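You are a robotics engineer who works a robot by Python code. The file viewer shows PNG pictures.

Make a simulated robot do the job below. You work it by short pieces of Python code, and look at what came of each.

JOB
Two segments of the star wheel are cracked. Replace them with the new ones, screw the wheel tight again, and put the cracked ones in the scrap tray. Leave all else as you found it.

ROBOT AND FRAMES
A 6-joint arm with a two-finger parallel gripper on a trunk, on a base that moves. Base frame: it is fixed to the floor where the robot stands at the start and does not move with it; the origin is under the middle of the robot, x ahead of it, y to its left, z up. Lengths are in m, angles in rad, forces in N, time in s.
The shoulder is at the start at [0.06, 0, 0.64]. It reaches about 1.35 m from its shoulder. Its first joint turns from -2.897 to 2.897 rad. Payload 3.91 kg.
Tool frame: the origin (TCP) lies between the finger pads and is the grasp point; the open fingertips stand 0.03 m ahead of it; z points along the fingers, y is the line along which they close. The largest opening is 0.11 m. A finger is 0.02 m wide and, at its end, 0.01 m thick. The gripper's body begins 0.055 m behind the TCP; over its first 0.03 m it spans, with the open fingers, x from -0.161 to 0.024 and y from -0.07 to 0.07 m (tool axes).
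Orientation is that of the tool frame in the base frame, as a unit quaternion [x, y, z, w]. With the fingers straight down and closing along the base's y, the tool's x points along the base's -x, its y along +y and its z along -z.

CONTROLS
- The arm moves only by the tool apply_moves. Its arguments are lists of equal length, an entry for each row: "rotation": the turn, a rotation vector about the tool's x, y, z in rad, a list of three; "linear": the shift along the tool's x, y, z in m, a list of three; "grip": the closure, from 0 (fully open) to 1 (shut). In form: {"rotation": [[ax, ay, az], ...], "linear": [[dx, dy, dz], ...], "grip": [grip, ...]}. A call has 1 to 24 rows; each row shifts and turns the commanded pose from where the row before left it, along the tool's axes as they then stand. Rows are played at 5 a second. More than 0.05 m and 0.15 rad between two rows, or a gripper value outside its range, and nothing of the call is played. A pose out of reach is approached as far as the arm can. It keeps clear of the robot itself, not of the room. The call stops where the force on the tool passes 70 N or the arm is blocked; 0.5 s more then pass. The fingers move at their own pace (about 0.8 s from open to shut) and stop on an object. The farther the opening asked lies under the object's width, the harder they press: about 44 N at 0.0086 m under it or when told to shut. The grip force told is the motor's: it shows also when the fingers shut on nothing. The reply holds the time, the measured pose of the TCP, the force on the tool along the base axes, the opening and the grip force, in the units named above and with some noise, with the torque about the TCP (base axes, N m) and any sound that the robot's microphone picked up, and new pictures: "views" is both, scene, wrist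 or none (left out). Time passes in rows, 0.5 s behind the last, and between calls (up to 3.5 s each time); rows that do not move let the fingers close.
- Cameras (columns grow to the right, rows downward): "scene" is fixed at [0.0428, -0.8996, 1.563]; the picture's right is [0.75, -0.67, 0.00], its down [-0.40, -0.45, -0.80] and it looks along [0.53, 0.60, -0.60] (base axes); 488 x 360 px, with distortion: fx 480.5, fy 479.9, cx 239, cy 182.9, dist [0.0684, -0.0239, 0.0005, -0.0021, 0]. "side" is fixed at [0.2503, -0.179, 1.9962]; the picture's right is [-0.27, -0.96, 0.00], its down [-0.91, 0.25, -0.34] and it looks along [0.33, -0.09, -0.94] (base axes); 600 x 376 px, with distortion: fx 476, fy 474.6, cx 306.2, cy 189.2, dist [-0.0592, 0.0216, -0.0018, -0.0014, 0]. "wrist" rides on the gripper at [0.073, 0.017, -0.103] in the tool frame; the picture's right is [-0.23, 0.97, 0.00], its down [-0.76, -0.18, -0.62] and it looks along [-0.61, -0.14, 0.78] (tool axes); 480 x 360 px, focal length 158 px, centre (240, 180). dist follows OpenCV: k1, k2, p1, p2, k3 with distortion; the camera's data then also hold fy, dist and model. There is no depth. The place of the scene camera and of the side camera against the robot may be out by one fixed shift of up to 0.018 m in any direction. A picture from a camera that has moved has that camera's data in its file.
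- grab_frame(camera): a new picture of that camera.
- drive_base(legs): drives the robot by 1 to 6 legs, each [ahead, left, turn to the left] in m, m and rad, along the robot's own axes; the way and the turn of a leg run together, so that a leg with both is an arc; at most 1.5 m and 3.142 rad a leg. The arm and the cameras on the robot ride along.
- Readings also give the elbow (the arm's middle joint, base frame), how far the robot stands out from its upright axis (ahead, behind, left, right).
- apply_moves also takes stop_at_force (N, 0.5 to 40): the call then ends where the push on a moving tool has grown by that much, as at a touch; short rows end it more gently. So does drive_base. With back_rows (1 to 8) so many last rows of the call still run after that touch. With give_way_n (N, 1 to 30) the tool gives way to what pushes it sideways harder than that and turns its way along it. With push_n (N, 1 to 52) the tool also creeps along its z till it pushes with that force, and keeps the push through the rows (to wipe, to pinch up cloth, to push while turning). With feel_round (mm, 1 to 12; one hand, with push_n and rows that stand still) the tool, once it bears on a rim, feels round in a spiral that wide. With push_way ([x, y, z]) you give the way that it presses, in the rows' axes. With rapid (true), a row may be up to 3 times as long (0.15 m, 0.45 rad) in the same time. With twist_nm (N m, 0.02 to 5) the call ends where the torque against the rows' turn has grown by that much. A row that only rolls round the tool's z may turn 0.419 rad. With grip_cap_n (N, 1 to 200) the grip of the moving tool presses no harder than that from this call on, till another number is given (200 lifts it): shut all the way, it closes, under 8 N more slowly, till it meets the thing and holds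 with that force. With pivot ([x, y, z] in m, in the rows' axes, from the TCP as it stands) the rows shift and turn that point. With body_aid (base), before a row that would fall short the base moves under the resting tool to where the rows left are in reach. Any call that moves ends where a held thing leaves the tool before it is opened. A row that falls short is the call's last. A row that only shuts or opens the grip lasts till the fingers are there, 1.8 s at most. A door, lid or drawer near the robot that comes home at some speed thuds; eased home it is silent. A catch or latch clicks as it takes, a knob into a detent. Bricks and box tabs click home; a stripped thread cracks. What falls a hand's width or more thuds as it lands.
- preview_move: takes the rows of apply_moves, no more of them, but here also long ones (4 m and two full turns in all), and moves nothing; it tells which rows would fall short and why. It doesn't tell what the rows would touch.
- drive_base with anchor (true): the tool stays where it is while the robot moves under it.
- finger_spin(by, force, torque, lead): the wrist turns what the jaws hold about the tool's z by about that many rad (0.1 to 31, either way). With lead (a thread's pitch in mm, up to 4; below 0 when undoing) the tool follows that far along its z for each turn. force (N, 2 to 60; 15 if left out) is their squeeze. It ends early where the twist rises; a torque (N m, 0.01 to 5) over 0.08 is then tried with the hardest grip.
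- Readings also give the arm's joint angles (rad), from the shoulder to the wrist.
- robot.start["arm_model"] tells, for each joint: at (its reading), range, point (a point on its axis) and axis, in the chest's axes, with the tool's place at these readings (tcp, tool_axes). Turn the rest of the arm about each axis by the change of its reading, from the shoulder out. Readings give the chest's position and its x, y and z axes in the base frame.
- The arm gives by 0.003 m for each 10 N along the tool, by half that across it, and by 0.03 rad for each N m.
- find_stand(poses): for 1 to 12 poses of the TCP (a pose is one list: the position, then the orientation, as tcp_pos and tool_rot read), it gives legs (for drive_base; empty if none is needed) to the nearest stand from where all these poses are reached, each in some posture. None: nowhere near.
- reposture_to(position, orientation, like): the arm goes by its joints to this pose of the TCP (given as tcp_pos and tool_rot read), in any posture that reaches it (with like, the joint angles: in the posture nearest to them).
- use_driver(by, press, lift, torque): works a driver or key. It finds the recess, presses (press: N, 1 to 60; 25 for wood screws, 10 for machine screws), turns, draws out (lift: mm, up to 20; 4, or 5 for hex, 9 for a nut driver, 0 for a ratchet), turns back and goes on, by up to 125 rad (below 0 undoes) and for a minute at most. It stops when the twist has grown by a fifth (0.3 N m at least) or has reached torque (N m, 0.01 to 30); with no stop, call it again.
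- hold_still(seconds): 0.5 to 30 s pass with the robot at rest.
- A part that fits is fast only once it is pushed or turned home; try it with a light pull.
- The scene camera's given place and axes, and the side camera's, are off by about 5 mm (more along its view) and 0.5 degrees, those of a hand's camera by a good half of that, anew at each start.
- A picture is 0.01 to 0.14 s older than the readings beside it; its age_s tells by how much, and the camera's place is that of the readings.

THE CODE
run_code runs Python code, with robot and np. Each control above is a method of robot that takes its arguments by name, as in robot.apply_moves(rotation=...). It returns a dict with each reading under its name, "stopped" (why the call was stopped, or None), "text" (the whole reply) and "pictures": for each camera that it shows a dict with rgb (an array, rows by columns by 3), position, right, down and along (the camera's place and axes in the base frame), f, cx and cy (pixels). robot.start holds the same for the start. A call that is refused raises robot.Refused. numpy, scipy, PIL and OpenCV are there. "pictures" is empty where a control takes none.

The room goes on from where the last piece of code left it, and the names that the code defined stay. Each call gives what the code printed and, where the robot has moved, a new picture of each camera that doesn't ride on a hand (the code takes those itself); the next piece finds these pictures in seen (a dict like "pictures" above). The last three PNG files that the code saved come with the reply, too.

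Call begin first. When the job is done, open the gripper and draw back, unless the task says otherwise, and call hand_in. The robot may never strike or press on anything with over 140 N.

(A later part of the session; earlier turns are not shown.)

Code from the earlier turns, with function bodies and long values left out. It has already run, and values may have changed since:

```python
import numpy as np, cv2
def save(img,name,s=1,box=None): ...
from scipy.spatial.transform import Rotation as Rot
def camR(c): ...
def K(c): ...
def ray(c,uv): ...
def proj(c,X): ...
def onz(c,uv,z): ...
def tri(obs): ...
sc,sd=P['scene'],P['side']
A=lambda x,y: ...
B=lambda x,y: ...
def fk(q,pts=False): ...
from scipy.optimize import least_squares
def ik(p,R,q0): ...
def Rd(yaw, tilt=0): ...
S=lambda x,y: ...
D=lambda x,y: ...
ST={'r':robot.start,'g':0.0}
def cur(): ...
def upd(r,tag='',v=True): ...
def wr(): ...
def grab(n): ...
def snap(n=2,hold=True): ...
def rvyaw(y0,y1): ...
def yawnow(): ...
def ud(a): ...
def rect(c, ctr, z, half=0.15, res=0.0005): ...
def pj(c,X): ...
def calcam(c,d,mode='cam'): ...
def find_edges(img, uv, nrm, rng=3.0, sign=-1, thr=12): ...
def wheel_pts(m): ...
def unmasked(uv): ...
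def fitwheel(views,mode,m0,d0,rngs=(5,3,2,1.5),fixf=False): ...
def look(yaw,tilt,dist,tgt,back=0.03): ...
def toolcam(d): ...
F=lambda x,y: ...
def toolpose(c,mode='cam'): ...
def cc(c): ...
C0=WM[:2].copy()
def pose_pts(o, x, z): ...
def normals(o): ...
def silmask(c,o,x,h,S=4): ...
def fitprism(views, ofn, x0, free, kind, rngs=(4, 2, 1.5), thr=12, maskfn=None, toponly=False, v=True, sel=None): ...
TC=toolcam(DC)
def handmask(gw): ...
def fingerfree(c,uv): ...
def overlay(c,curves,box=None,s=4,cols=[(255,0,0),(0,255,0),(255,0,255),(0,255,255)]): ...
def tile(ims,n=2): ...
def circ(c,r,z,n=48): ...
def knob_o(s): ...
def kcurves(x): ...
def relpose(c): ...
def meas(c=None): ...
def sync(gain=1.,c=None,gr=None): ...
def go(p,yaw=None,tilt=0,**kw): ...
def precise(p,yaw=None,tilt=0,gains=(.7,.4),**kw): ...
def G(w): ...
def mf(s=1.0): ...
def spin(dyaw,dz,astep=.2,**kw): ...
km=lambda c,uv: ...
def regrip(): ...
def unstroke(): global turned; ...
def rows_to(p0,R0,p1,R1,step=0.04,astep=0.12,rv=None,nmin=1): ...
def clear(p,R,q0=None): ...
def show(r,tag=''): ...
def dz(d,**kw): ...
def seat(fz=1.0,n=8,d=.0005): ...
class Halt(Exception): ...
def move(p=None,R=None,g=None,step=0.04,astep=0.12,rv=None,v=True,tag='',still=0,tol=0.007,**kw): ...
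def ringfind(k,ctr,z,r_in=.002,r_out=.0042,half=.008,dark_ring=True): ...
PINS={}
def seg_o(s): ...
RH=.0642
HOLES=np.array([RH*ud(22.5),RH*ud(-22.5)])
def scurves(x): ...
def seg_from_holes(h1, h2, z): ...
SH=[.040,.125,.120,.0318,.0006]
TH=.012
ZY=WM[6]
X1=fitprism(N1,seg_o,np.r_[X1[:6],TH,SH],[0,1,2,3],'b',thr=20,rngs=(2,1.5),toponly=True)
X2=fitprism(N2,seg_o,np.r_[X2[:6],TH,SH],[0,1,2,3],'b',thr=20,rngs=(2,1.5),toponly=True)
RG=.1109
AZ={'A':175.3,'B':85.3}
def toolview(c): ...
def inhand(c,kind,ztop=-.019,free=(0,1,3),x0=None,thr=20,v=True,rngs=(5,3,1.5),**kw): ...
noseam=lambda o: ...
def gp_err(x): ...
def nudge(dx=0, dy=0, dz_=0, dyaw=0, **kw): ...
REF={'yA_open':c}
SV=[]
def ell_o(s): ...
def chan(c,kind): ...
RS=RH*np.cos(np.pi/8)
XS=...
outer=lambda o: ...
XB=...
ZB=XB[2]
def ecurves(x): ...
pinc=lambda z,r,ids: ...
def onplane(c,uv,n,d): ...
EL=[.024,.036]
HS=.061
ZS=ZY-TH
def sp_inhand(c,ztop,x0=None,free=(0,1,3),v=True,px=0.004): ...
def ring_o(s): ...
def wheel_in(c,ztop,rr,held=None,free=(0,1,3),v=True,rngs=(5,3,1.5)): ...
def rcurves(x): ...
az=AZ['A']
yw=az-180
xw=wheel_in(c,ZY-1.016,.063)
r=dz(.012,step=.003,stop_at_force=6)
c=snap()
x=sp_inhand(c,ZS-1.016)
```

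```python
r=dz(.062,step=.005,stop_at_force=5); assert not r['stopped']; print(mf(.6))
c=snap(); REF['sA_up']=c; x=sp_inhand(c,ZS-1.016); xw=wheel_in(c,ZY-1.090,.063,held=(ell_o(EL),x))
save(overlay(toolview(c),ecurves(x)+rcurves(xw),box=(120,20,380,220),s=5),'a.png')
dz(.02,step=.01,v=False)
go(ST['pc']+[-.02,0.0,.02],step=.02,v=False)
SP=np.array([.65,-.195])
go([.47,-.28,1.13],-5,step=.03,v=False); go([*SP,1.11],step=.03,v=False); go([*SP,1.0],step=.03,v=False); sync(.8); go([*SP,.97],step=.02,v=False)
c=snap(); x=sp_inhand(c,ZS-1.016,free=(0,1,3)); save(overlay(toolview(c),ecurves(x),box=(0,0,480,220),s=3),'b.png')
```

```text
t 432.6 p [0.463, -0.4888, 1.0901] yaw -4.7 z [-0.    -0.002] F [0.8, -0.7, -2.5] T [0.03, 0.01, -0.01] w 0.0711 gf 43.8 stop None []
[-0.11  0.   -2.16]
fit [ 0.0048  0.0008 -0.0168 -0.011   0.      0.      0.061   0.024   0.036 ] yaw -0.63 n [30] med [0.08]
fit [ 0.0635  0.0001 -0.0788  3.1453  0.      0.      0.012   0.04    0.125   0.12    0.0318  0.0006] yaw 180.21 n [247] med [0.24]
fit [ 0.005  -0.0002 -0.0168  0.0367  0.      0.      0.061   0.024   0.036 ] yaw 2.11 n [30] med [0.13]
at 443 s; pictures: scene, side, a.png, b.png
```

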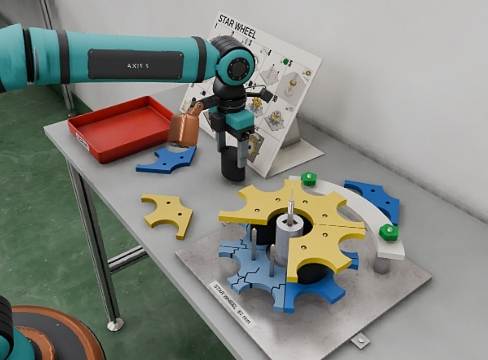

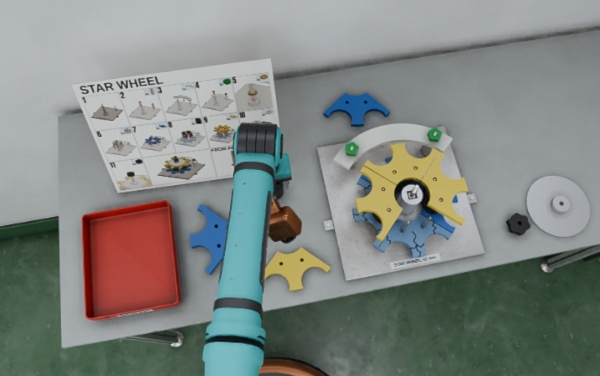

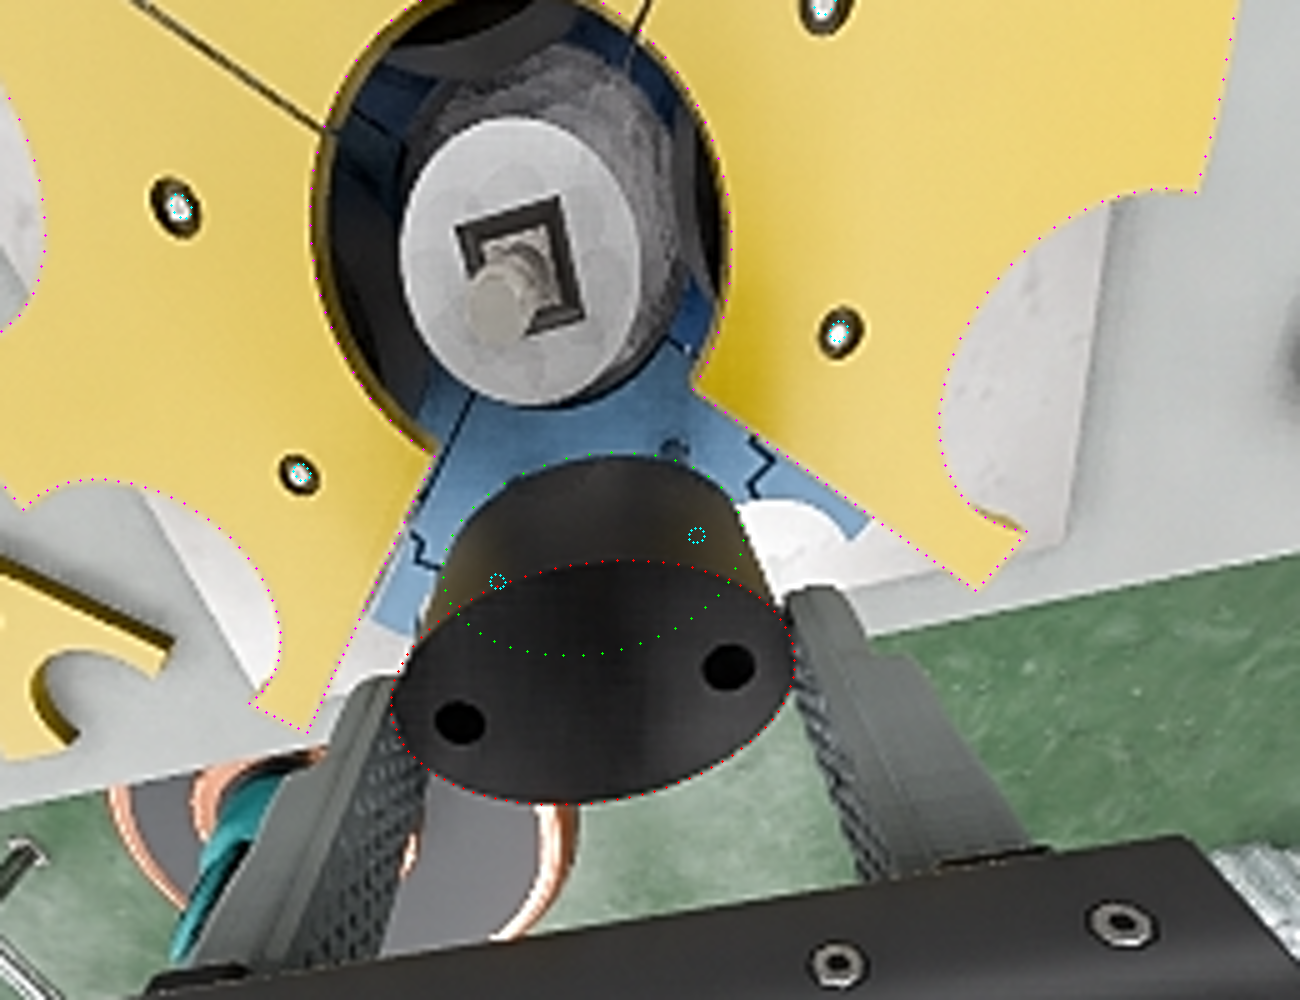

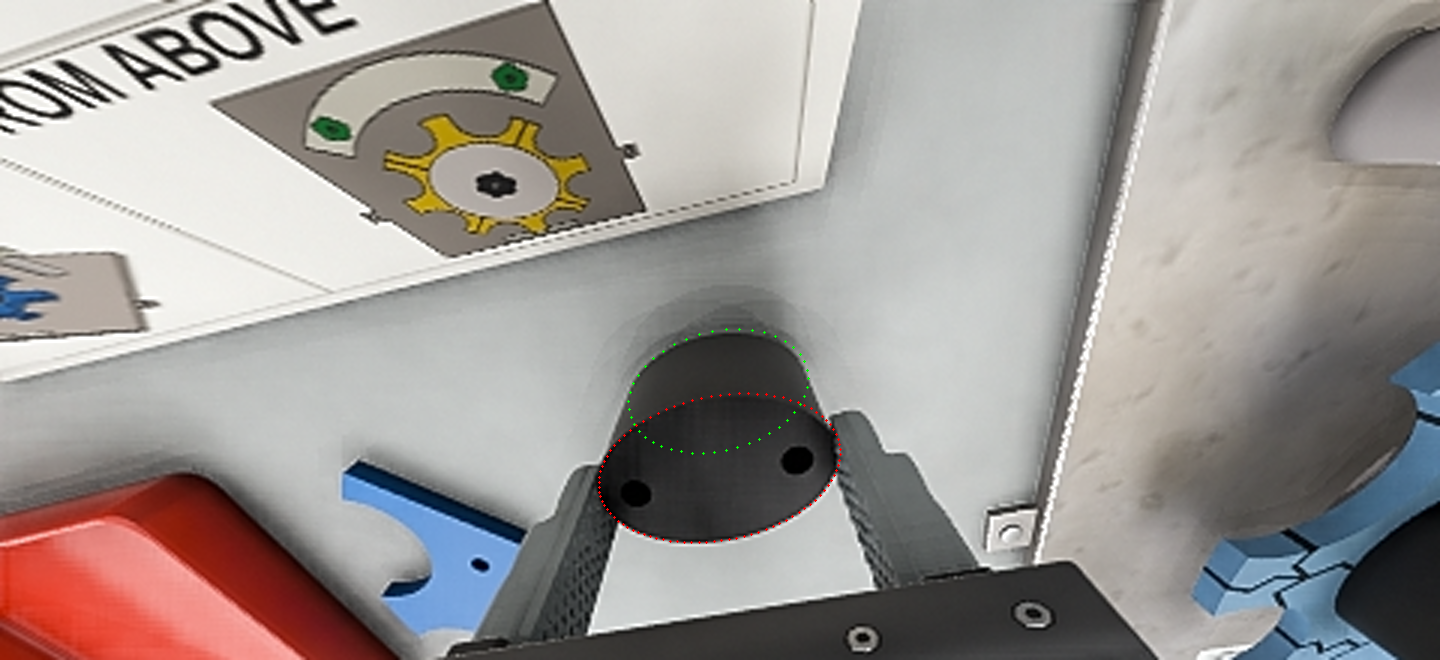

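```python
r=go([*SP,.95],stop_at_force=3,step=.003); seat(.6)
SPARK=(ST['pc'].copy(),ST['yaw'])
move(g=G(.085),still=4,v=False); c=snap(); x=sp_inhand(c,ZS-1.016)
dz(.05,step=.02,v=False); go([.6,-.22,1.11],v=False)
go(np.r_[C0+RG*ud(175.3),1.10],-4.7,g=G(.05),v=False); precise(np.r_[C0+RG*ud(175.3),1.05],-4.7)
def fixcam(c,d):
    Rc=Rot.from_rotvec(d[3:6]).as_matrix()@camR(c); o=dict(c); o.update(position=c['position']+d[:3],right=Rc[:,0],down=Rc[:,1],along=Rc[:,2]); return o
yel=lambda az_: np.r_[C0+.125*ud(az_),ZY]
h2=pose_pts(HOLES,X2,0)[0]; h1=pose_pts(HOLES,X1,0)[0]
obs=[(np.r_[C0,1.060],A(607,250),B(583,536)),(yel(220),A(578,630),B(808,722)),(yel(130),A(243,328),B(412,805)),(yel(310),A(972,392),B(697,358)),(h2[1],A(1014,203),B(235,111)),(h2[0],A(1089,264),B(328,110)),(h1[1],(30+759/5-.4,80+386/5-.4),(216,226)),(h1[0],(30+672/5-.4,80+419/5-.4),(218,245))]
FD={}
for n,c_,j in (('scene',sc,1),('side',sd,2)):
    f=lambda d:np.r_[np.concatenate([pj(fixcam(c_,d),o[0])[0]-o[j] for o in obs]),d[:3]/.01*.3,d[3:]/.01*.3]
    s=least_squares(f,np.zeros(6)); FD[n]=s.x; print(n,s.x,np.round(s.fun[:-6],1))
def fixed(n,k=3):
    ims=[grab(n) for _ in range(k)]; o=fixcam(ims[0],FD[n]); o['rgb']=np.mean([i['rgb'] for i in ims],0).round().astype(np.uint8); return o
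def cambox(p,R,hw=.013,back=.028,front=0):
    Rc=camR(TC); pts=[]
    for a in (-hw,hw):
        for b in (-hw,hw):
            for t in np.linspace(-back,front,8): pts.append(TC['position']+Rc@np.array([a,b,t]))
    return p+np.array(pts)@R.T
p,R=meas(); cb=cambox(p,R)
save(tile([overlay(fixed('scene'),[cb,circ(C0,.005,1.06,10)],box=(255,140,325,220),s=10),overlay(fixed('side'),[cb,circ(C0,.005,1.06,10)],box=(385,150,455,230),s=10)]),'a.png')
```

```text
t 444.9 p [0.6495, -0.1962, 0.9565] yaw -5.2 z [-0.002 -0.002] F [-0.1, 0.6, -1.2] T [0.0, -0.01, -0.03] w 0.0711 gf 43.8 stop stopped in row 7: the force on the tool changed by as much as was asked []
seat [-0.93  0.21  1.12] pc [ 0.65   -0.195   0.9548] meas [ 0.6499 -0.1956  0.9563]
fit [ 0.0038  0.0008 -0.0168 -0.0024  0.      0.      0.061   0.024   0.036 ] yaw -0.14 n [43] med [0.13]
scene [ 0.0028 -0.0049 -0.0058  0.0065  0.0027  0.0007] [ 0.4 -0.3 -0.3  0.1 -0.1 -0.1  0.3  0.3 -0.1 -0.1 -0.3 -0.2 -0.   0.1  0.2  0.1]
side [ 0.007  -0.0041 -0.0019  0.003  -0.0002 -0.0012] [ 0.  -0.3  0.2  0.9 -0.2 -0.6 -0.   0.  -0.2  0.  -0.2 -0.1 -0.1 -0.3  0.4  0.4]
at 459 s; pictures: scene, side, a.png
```

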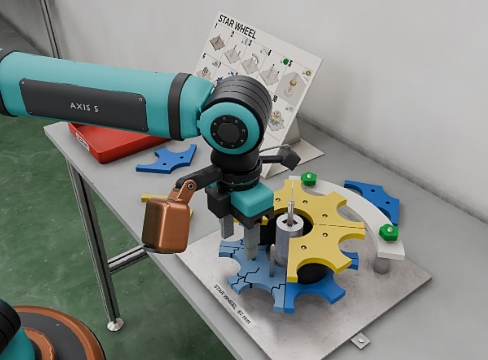

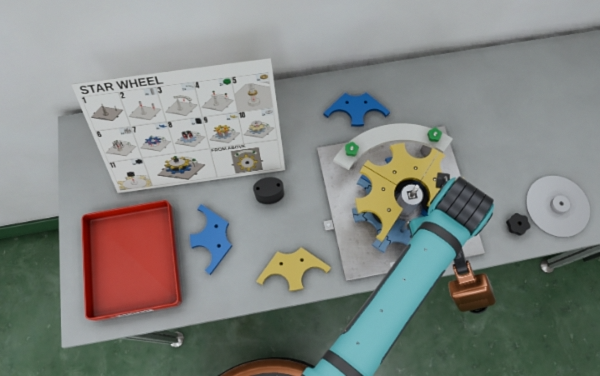

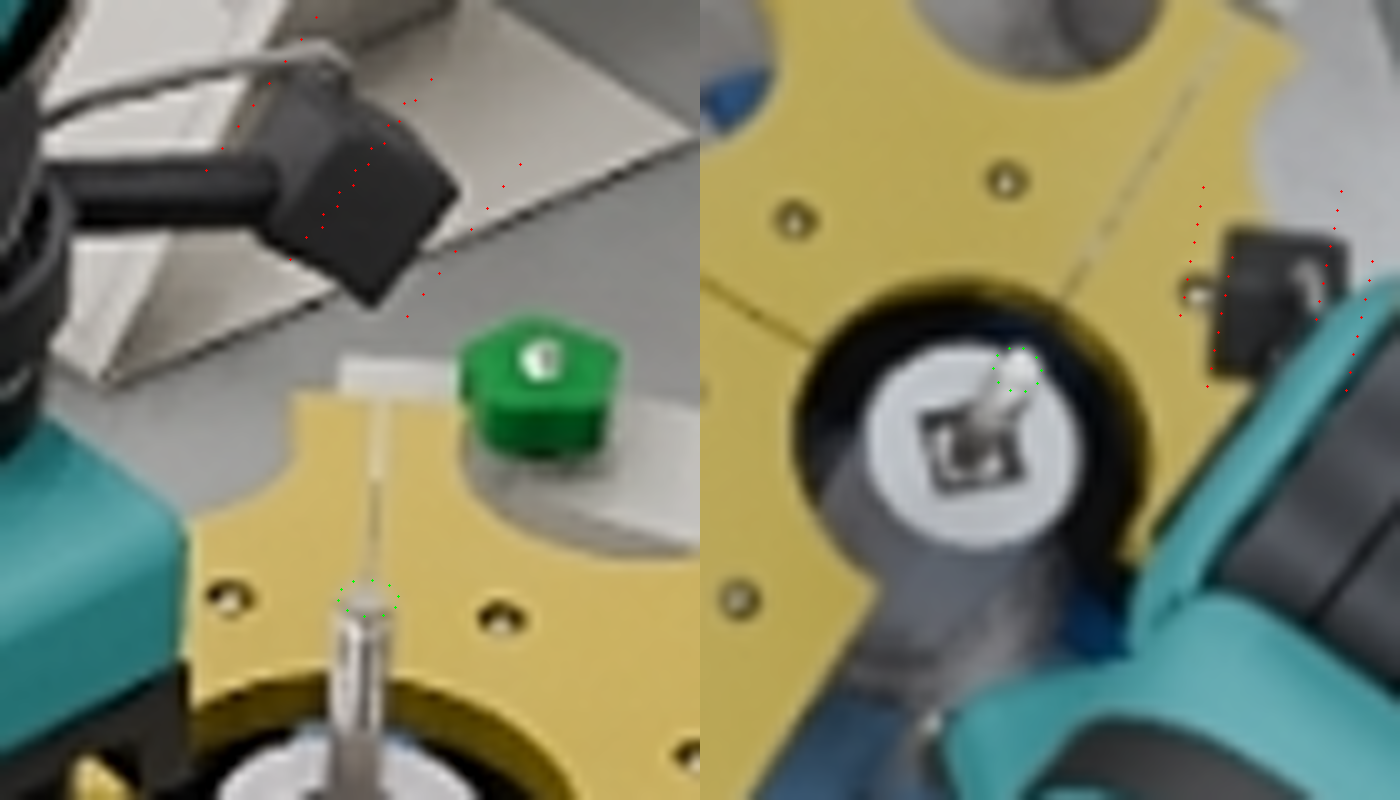

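```python
az=AZ['A']; pB=np.r_[C0+RG*ud(az),ZB+.0195]
cb=cambox(pB,Rd(az-180)); print('stud clearance',np.hypot(np.maximum(0,np.linalg.norm(cb[:,:2]-C0,axis=1)-.005),np.maximum(0,cb[:,2]-1.06)).min())
r=go(pB+[0,0,.028],stop_at_force=3,step=.008); assert not r['stopped']
c=snap(); x=inhand(c,'b',ztop=-.0475,sel=noseam,thr=15,free=(0,1,3)); e,ey=gp_err(x); print(e,ey); xw=wheel_in(c,ZY-ST['pc'][2],RG)
save(overlay(toolview(c),scurves(x)[:1]+rcurves(xw),box=(0,0,480,220),s=3),'a.png')
save(fixed('scene'),'b.png',6,(180,170,350,320))
```

```text
stud clearance 0.012465477542407021
 t 462.5 p [0.4142, -0.4846, 0.9862] yaw -4.5 z [ 0.004 -0.002] F [-0.5, 1.3, 0.1] T [-0.01, 0.01, 0.02] w 0.0501 gf 0.1 stop None []
fit [ 0.1108  0.0003 -0.0475  3.1393  0.      0.      0.012   0.04    0.125   0.12    0.0318  0.0006] yaw 179.87 n [59] med [0.12]
[-0.0001  0.0005 -0.0475] -0.12950826116234787
fit [ 0.112  -0.0001  0.0256  3.1385  0.      0.      0.012   0.04    0.125   0.12    0.0318  0.0006] yaw 179.82 n [94] med [0.21]
at 463 s; pictures: scene, side, a.png, b.png
```

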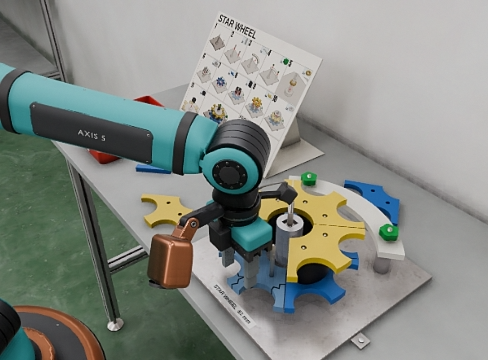

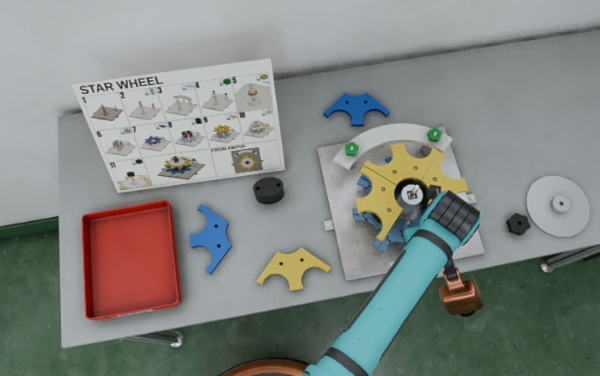

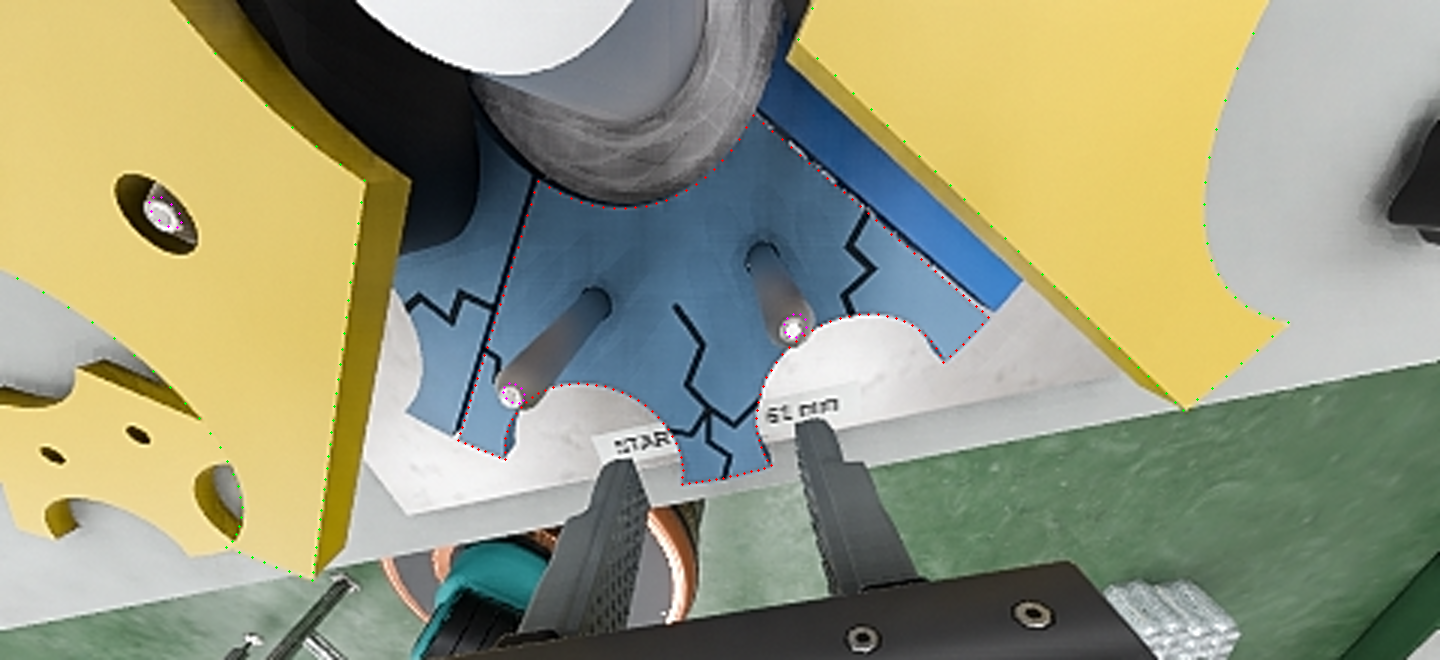

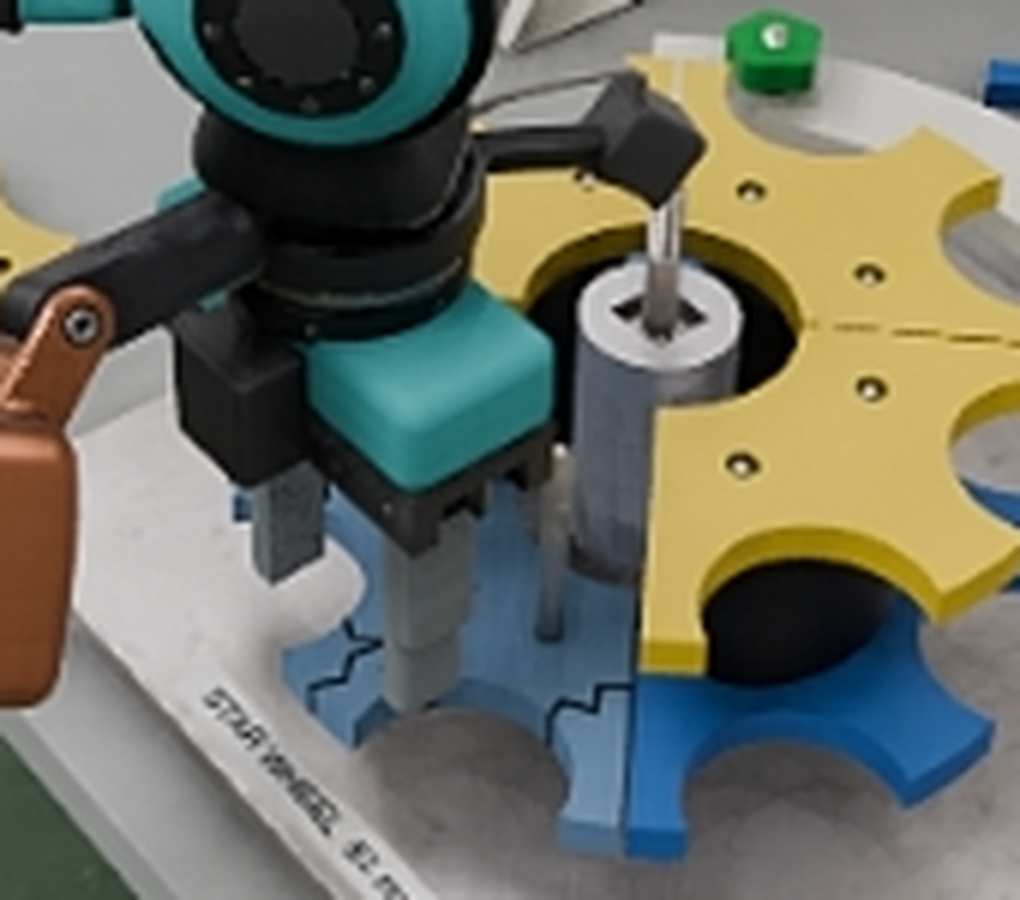

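```python
r=go(pB,stop_at_force=3,step=.005); assert not r['stopped']
c=snap(); x=inhand(c,'b',sel=noseam,thr=15,free=(0,1,2,3)); e,ey=gp_err(x); print(e,ey)
if np.hypot(e[0]+.0005,e[1]-.0007)>.0007: nudge(e[0]+.0005,e[1]-.0007,0,0,v=False)
move(g=1,still=6,tag='grip'); print(mf(.8))
c=snap(); xh=inhand(c,'b',sel=noseam,thr=15,free=(0,1,2,3)); print(gp_err(xh)); REF['bA']=c; REF['bA_pc']=(ST['pc'].copy(),ST['Rc'].copy())
save(overlay(toolview(c),scurves(xh)[:1],box=(0,0,480,220),s=3),'a.png')
r=dz(.055,step=.004,stop_at_force=5); print(mf(.8))
c=snap(); xh=inhand(c,'b',sel=noseam,thr=15,free=(0,1,2,3)); print(gp_err(xh)); xw=wheel_in(c,ZY-ST['pc'][2],RG,free=(0,1,2,3))
save(overlay(toolview(c),scurves(xh)[:1]+rcurves(xw),box=(0,0,480,220),s=3),'b.png')
```

```text
t 464.8 p [0.4152, -0.4848, 0.9575] yaw -4.4 z [ 0.004 -0.002] F [0.4, 0.1, -1.1] T [0.03, 0.02, 0.01] w 0.0501 gf 0.1 stop None []
fit [ 0.1112 -0.0006 -0.0187  3.1365  0.      0.      0.012   0.04    0.125   0.12    0.0318  0.0006] yaw 179.71 n [51] med [0.1]
[ 0.0003 -0.0001 -0.0187] -0.290410012640644
grip t 467.5 p [0.4159, -0.4864, 0.9572] yaw -4.5 z [ 0.002 -0.   ] F [1.3, 0.0, 0.9] T [0.01, -0.01, -0.02] w 0.0326 gf 43.5 stop None ['mean force: [0.04, 0.03, 0.68]']
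[ 0.06 -0.24  0.78]
fit [ 0.1103  0.0001 -0.0181  3.1359  0.      0.      0.012   0.04    0.125   0.12    0.0318  0.0006] yaw 179.67 n [34] med [0.08]
(array([-0.0006,  0.0007, -0.0181]), np.float64(-0.3271315829429868))
 t 472.1 p [0.4143, -0.4868, 1.0134] yaw -4.4 z [ 0.004 -0.   ] F [0.2, 0.5, -1.5] T [0.0, 0.06, -0.01] w 0.0326 gf 44.4 stop None []
[-0.13 -0.11 -0.77]
fit [ 0.1102 -0.0001 -0.0184  3.1362  0.      0.      0.012   0.04    0.125   0.12    0.0318  0.0006] yaw 179.69 n [47] med [0.1]
(array([-0.0007,  0.0005, -0.0184]), np.float64(-0.30856113181935146))
fit [ 0.1109  0.0006 -0.001   3.1407  0.      0.      0.012   0.04    0.125   0.12    0.0318  0.0006] yaw 179.95 n [113] med [0.23]
at 473 s; pictures: scene, side, a.png, b.png
```

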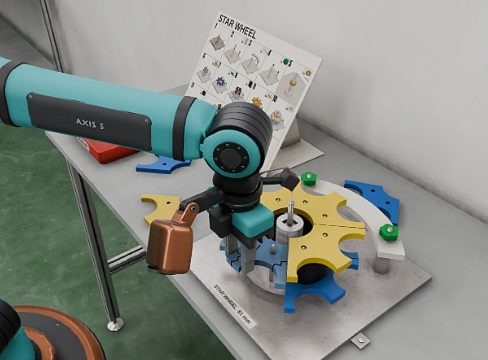

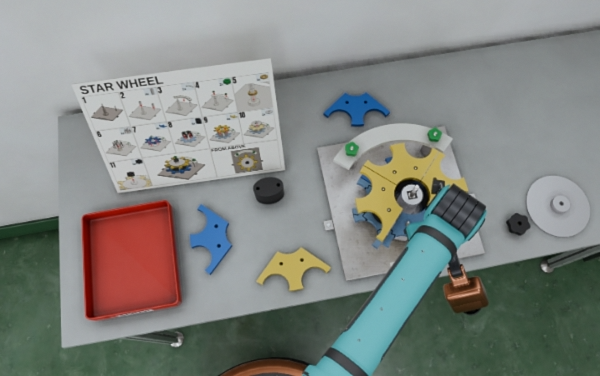

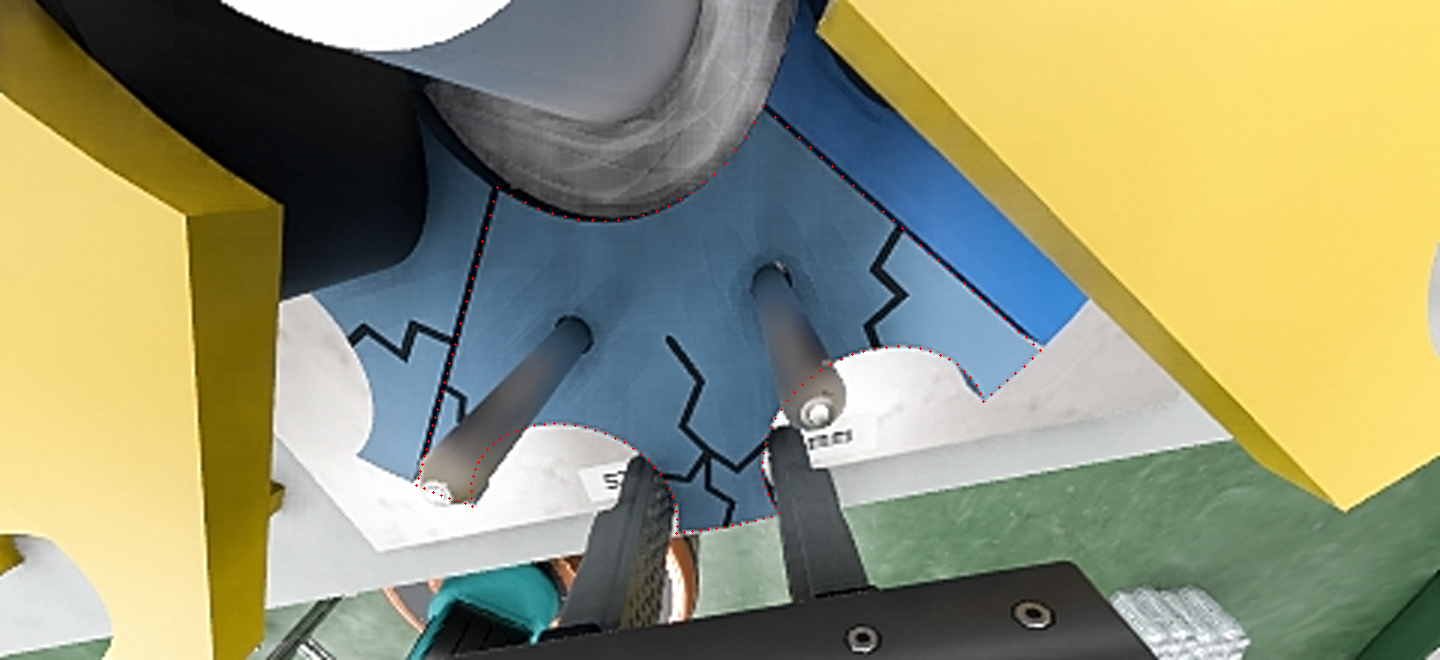

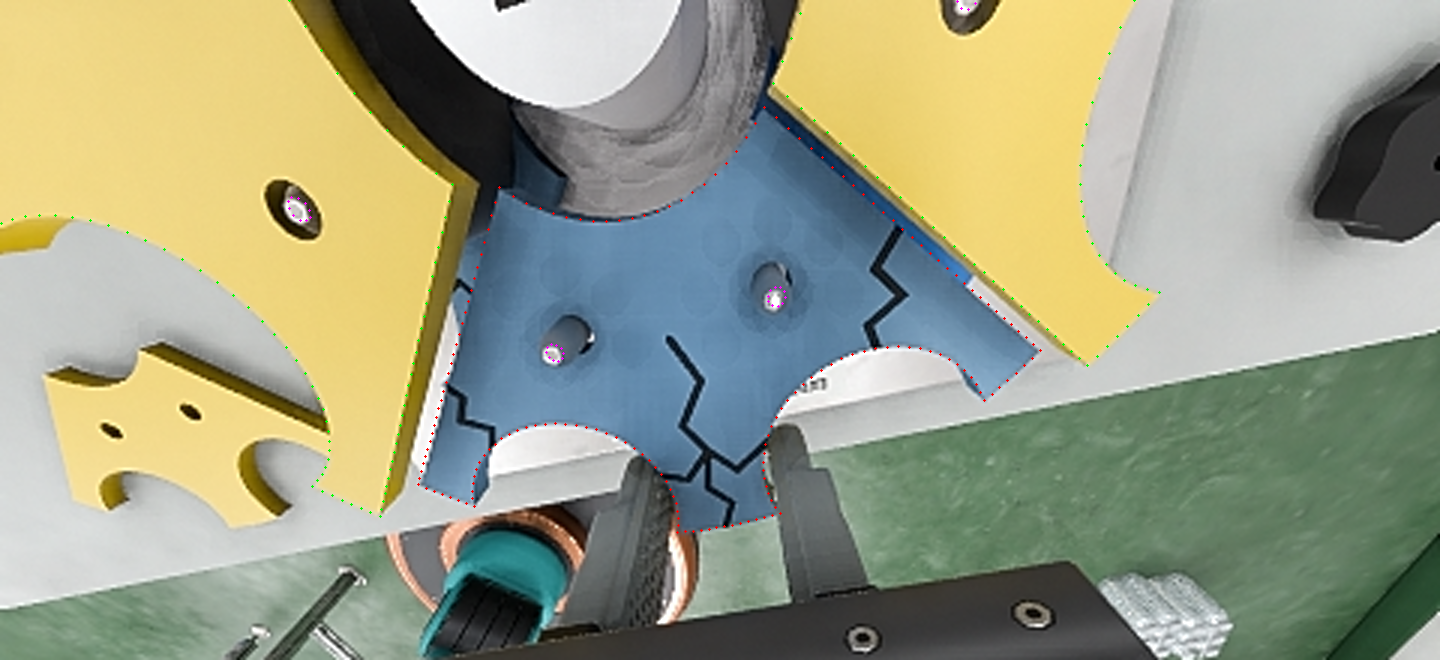

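```python
nudge(0,.0005,0,0,v=False)
ims=[]
for d in (.010,.010,.014):
    r=dz(d,step=.003,stop_at_force=4,v=False); f=mf(.8)
    c=snap(); xw=wheel_in(c,ZY-ST['pc'][2],RG,held=(seg_o(SH),xh),free=(0,1,2,3)); print(f,'yellow top',xw[2]+meas(c)[0][2])
    ims.append(overlay(toolview(c),scurves(xh)[:1]+rcurves(xw),box=(40,0,440,200),s=2.5))
    if r['stopped'] or f[2]<-1.8: break
save(tile(ims,1),'a.png')
```

```text
fit [ 0.1105 -0.0002 -0.0115  3.1412  0.      0.      0.012   0.04    0.125   0.12    0.0318  0.0006] yaw 179.98 n [59] med [0.1]
[ 0.12  0.14 -1.  ] yellow top 1.0114304739869588
fit [ 0.1105 -0.0008 -0.0217  3.1409  0.      0.      0.012   0.04    0.125   0.12    0.0318  0.0006] yaw 179.96 n [66] med [0.1]
[ 0.11  0.1  -0.74] yellow top 1.0117002283634982
fit [ 0.11   -0.0001 -0.0359  3.1408  0.      0.      0.012   0.04    0.125   0.12    0.0318  0.0006] yaw 179.96 n [89] med [0.12]
[ 0.12 -0.11 -1.02] yellow top 1.010739110940106
at 482 s; pictures: scene, side, a.png
```

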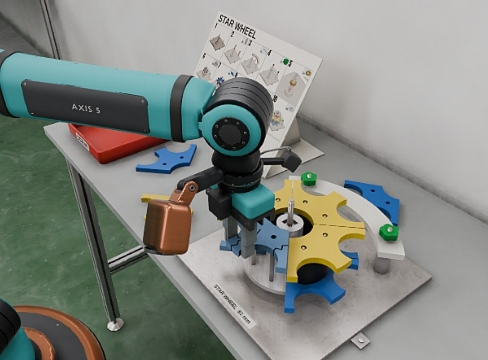

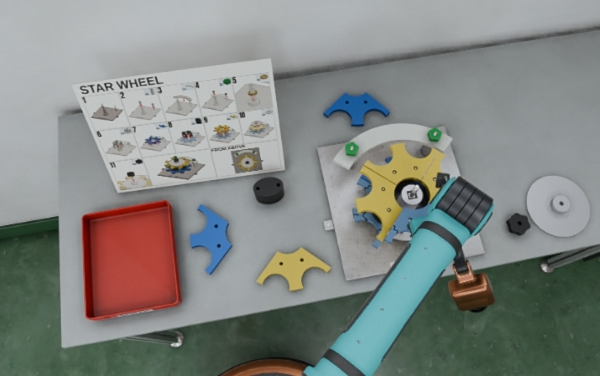

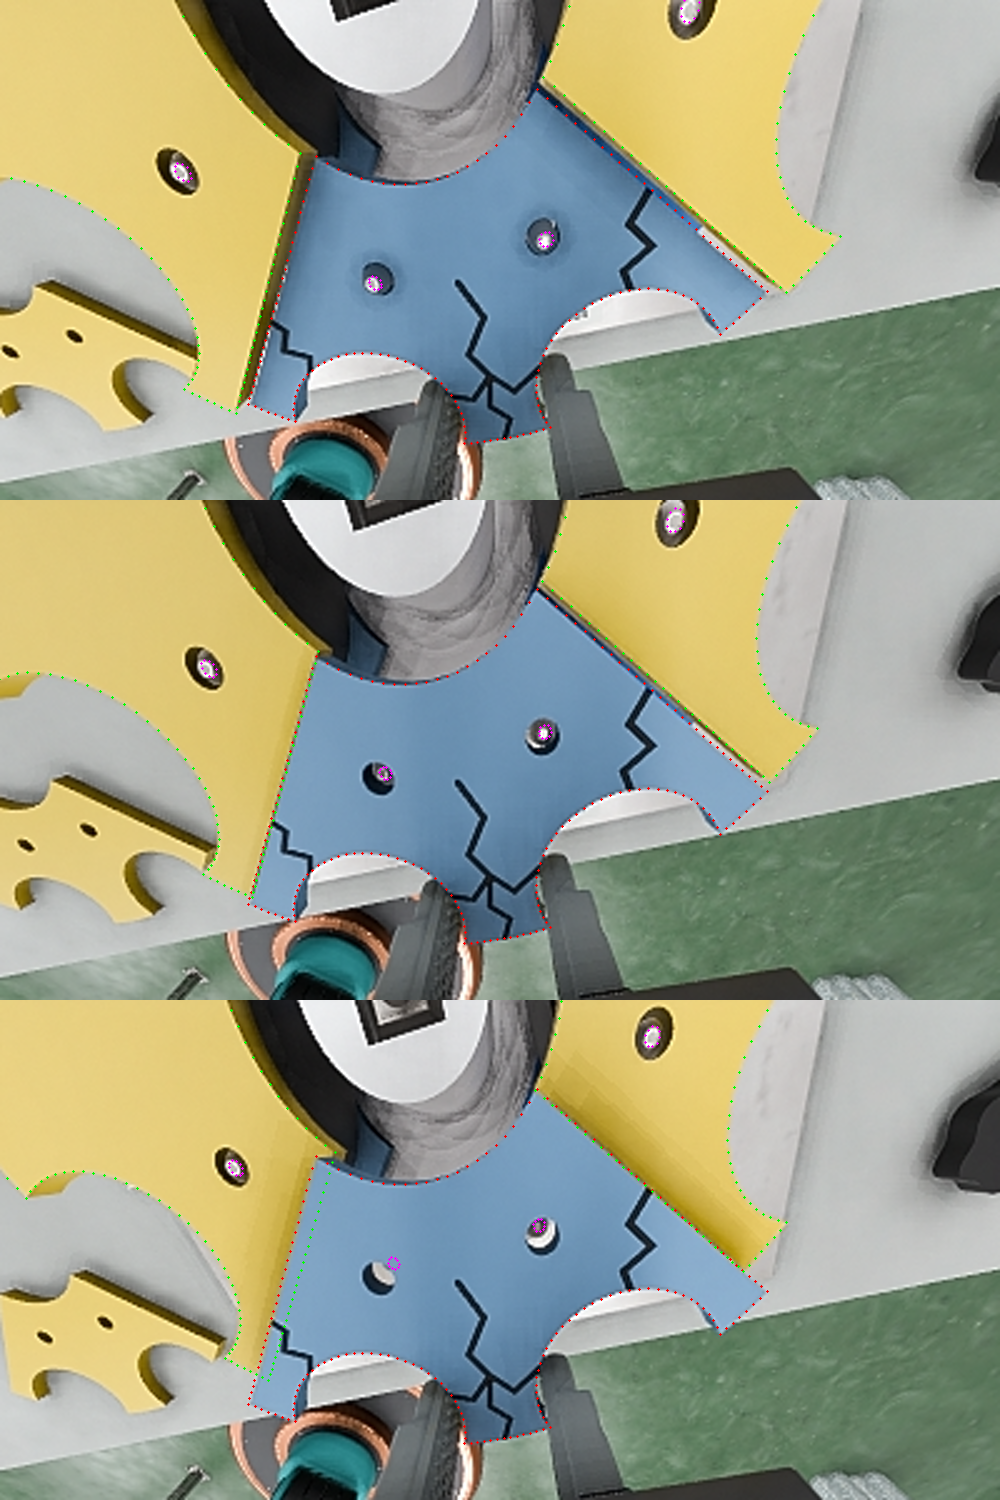

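```python
REF['bA_top_pc']=(ST['pc'].copy(),ST['Rc'].copy())
dz(.015,step=.008,v=False); go(ST['pc']+[-.02,0,.045],step=.02,v=False)
S2=np.array([.535,-.205])
go([.45,-.27,1.105],-5,step=.03,v=False); go([*S2,1.08],step=.03,v=False); go([*S2,.97],step=.03,v=False); sync(.8); go([*S2,.93],step=.02,v=False)
c=snap(); save(c,'a.png',2)
r=go([*S2,.904],stop_at_force=3,step=.003); assert ST['pc'][2]<.913; seat(.6)
CAPARK=(ST['pc'].copy(),ST['yaw'])
move(g=G(.05),still=4,v=False); dz(.05,step=.02,v=False); go([*S2,1.08],v=False)
p1=pose_pts(np.array([[RG,0]]),X1,0)[0][0]; y1=np.degrees(X1[3])+180; print(p1,y1)
go([.5,-.1,1.10],130,v=False); go([.53,-.05,1.10],y1,v=False); go([*p1[:2],1.03],v=False); precise([*p1[:2],.95])
c=snap(); x=inhand(c,'b',ztop=.892-.95,free=(0,1,2,3)); print(gp_err(x)); save(overlay(toolview(c),scurves(x),box=(0,0,480,220),s=3),'b.png')
```

```text
t 493.8 p [0.5357, -0.2051, 0.9098] yaw -4.9 z [0.    0.002] F [-0.1, 0.0, 0.7] T [-0.06, 0.04, 0.05] w 0.0326 gf 44.2 stop stopped in row 9: the force on the tool changed by as much as was asked []
seat [-0.56 -0.24  0.87] pc [ 0.535 -0.205  0.91 ] meas [ 0.5354 -0.2055  0.91  ]
[0.5873 0.0012 0.892 ] 265.0279064765175
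fit [ 0.1113  0.0001 -0.059   3.1409  0.      0.      0.012   0.04    0.125   0.12    0.0318  0.0006] yaw 179.96 n [125] med [0.05]
(array([ 0.0004,  0.0001, -0.059 ]), np.float64(-0.04245181945733857))
at 513 s; pictures: scene, side, a.png, b.png
```

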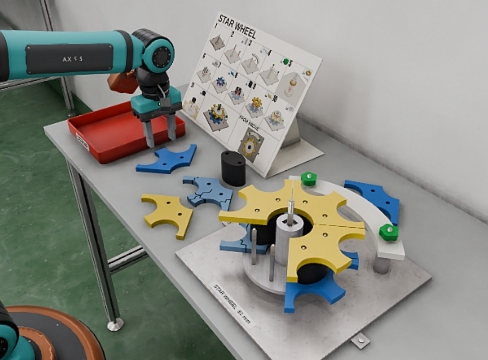

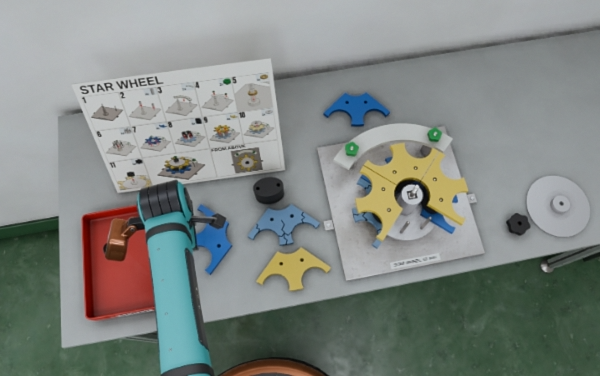

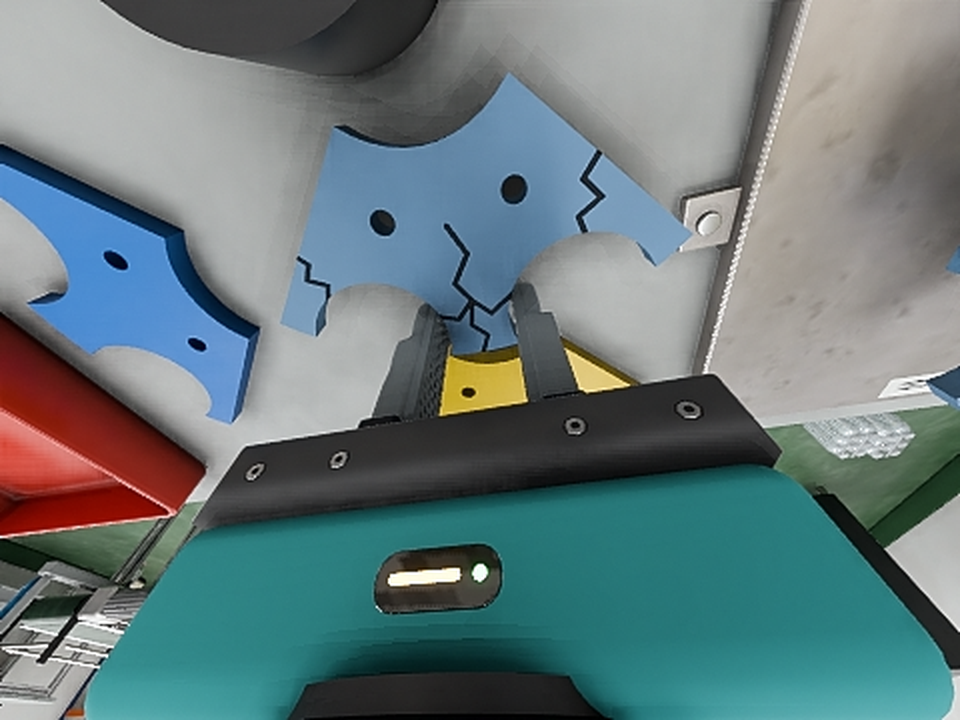

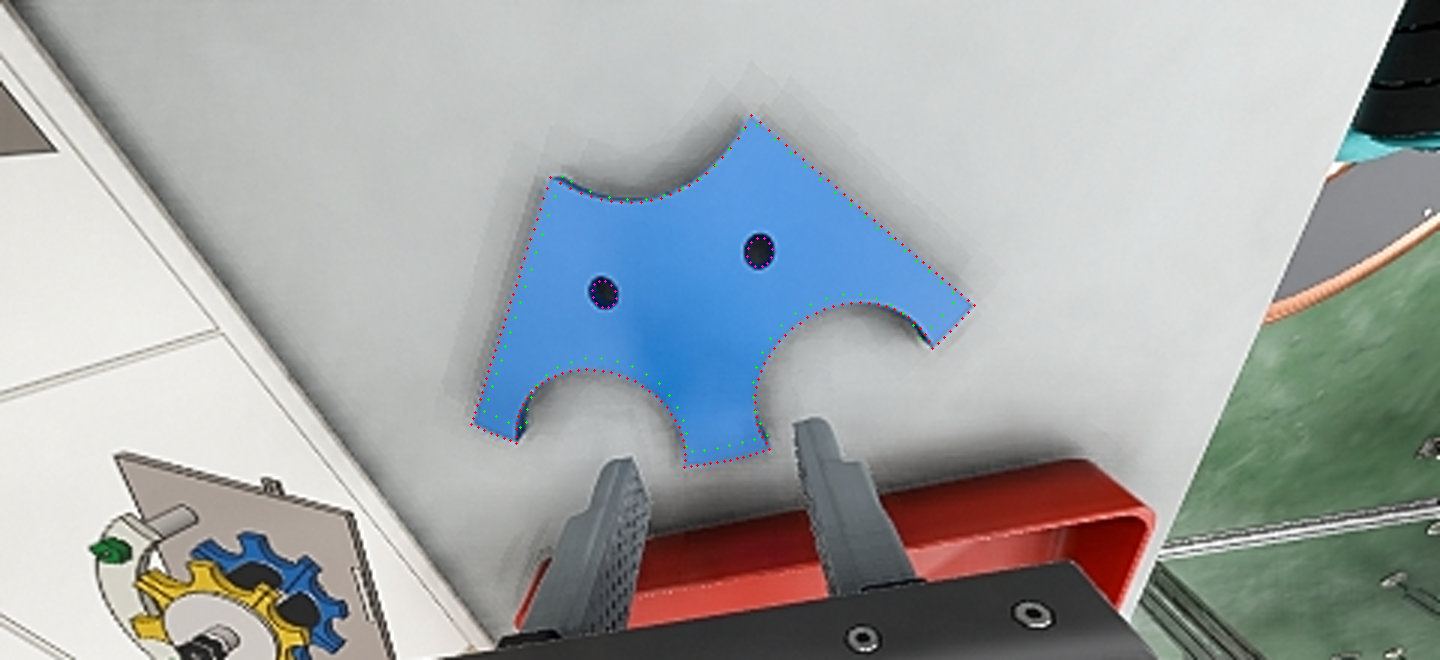

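```python
def pick_seg(kind,ztop_now,want=-.0198,thr=20,sel=None):
    c=snap(); x=inhand(c,kind,ztop=ztop_now,free=(0,1,2,3),thr=thr,sel=sel,v=False); e,ey=gp_err(x); print('before',e,round(ey,2))
    assert np.hypot(e[0],e[1])<.006 and abs(ey)<4 and abs(e[2]-ztop_now)<.004
    nudge(e[0]+.0006,e[1]-.0007,0,ey+.3,v=False)
    r=dz(e[2]-want,step=.005,stop_at_force=3,v=False); assert not r['stopped']
    c=snap(); x=inhand(c,kind,free=(0,1,2,3),thr=thr,sel=sel,v=False); e,ey=gp_err(x); print('down',e,round(ey,2))
    if np.hypot(e[0]+.0006,e[1]-.0007)>.0008: nudge(e[0]+.0006,e[1]-.0007,0,0,v=False)
    move(g=1,still=6,tag='grip')
    c=snap(); x=inhand(c,kind,free=(0,1,2,3),thr=thr,sel=sel,v=False); print('held',*gp_err(x)); return c,x
c,xh=pick_seg('b',-.059)
dz(.01,step=.004,v=False); print(mf(.8)); dz(.09,step=.02,v=False)
c=snap(3); xh=inhand(c,'b',free=(0,1,2,3)); print(gp_err(xh)); xh6=inhand(c,'b',free=(0,1,2,3,4,5))
go([.53,-.08,1.11],step=.03,v=False); go([.47,-.2,1.11],130,step=.03,astep=.1,v=False); go([.40,-.40,1.11],-4.7,step=.03,astep=.1,v=False)
c=snap(3); xh=inhand(c,'b',free=(0,1,2,3)); print(gp_err(xh))
pA=np.r_[C0+RG*ud(AZ['A']),1.052]
go(pA+[0,0,.04],v=False); precise(pA)
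c=snap(); xw=wheel_in(c,ZY-ST['pc'][2],RG,held=(seg_o(SH),xh),free=(0,1,2,3))
save(overlay(toolview(c),scurves(xh)[:1]+rcurves(xw),box=(40,0,440,220),s=3),'a.png')
```

```text
before [ 0.0004  0.0002 -0.0589] -0.03
down [-0.0022 -0.0083 -0.0239] 2.93
grip t 518.9 p [0.5777, 0.0028, 0.9098] yaw -94.6 z [-0.001  0.001] F [-0.6, 0.1, 0.1] T [0.0, -0.01, 0.0] w 0.0002 gf 32.5 stop None ['mean force: [0.09, 0.01, 0.08]']
held [ 0.0429 -0.0302  0.071 ] 6.41669354284688
[ 0.32  0.06 -0.06]
fit [0.1256 0.0445 0.0606 3.3684 0.     0.     0.012  0.04   0.125  0.12   0.0318 0.0006] yaw 192.99 n [3] med [0.0]
(array([0.0175, 0.0196, 0.0606]), np.float64(12.993061074655376))
fit [0.1434 0.0398 0.0735 3.1999 0.8178 0.8092 0.012  0.04   0.125  0.12   0.0318 0.0006] yaw 183.34 n [2] med [0.0]
fit [0.0647 0.0224 0.046  6.2411 0.     0.     0.012  0.04   0.125  0.12   0.0318 0.0006] yaw 357.59 n [0] med [None]
(array([0.1755, 0.0177, 0.046 ]), np.float64(177.58998281524362))
fit [ 0.111   0.0005 -0.0407  3.1488  0.      0.      0.012   0.04    0.125   0.12    0.0318  0.0006] yaw 180.41 n [135] med [0.13]
at 541 s; pictures: scene, side, a.png
```

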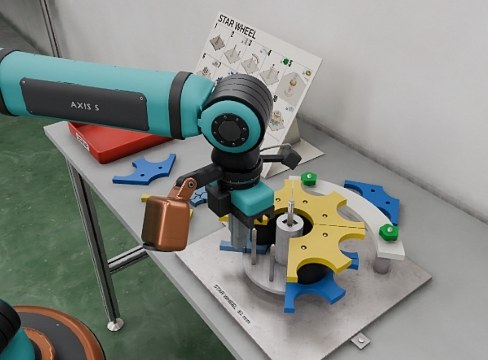

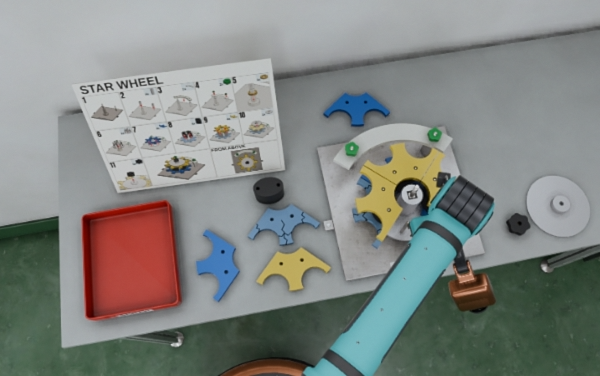

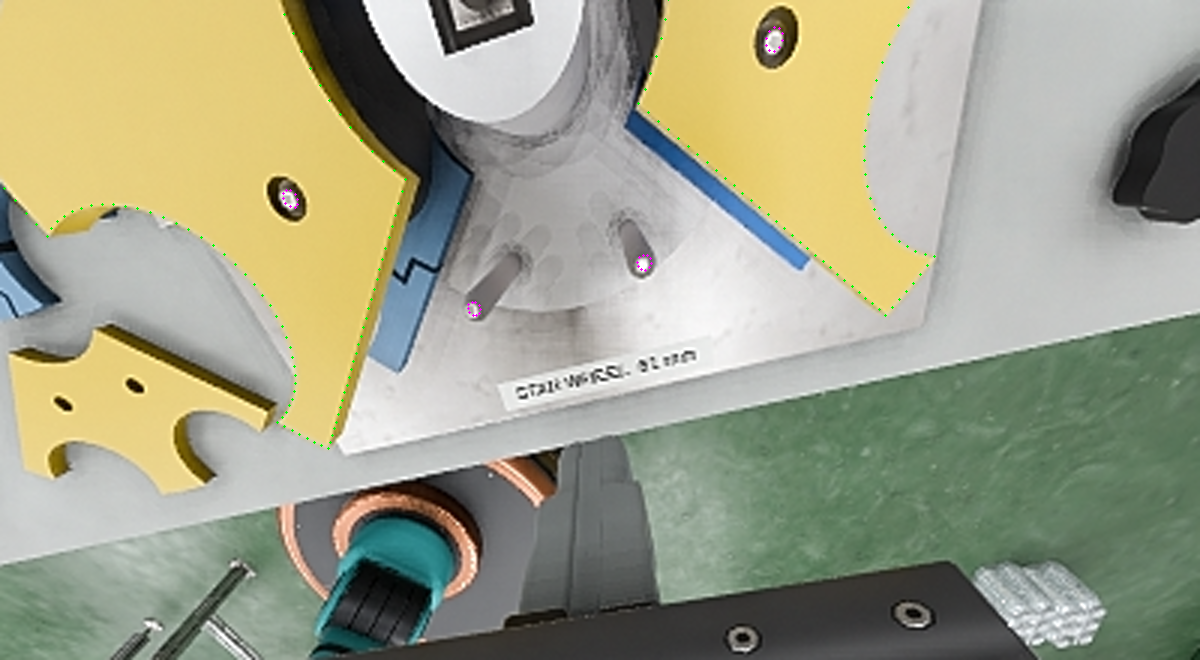

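```python
dz(.06,g=G(.05),v=False); go([.47,-.25,1.11],85,v=False); go([.5,-.1,1.11],175,v=False); go([.51,-.03,1.08],265,g=G(.09),v=False); sync(.7)
N1=[]
for p in ([.52,-.02,1.02],[.52,0.0,.98]):
    go(p,v=False); N1.append(cc(snap()))
x=X1.copy(); x[0]-=.06
save(tile([overlay(k,scurves(x)[:1],box=(0,0,480,220),s=3) for k in N1],1),'a.png')
```

```text
at 555 s; pictures: scene, side, a.png
```

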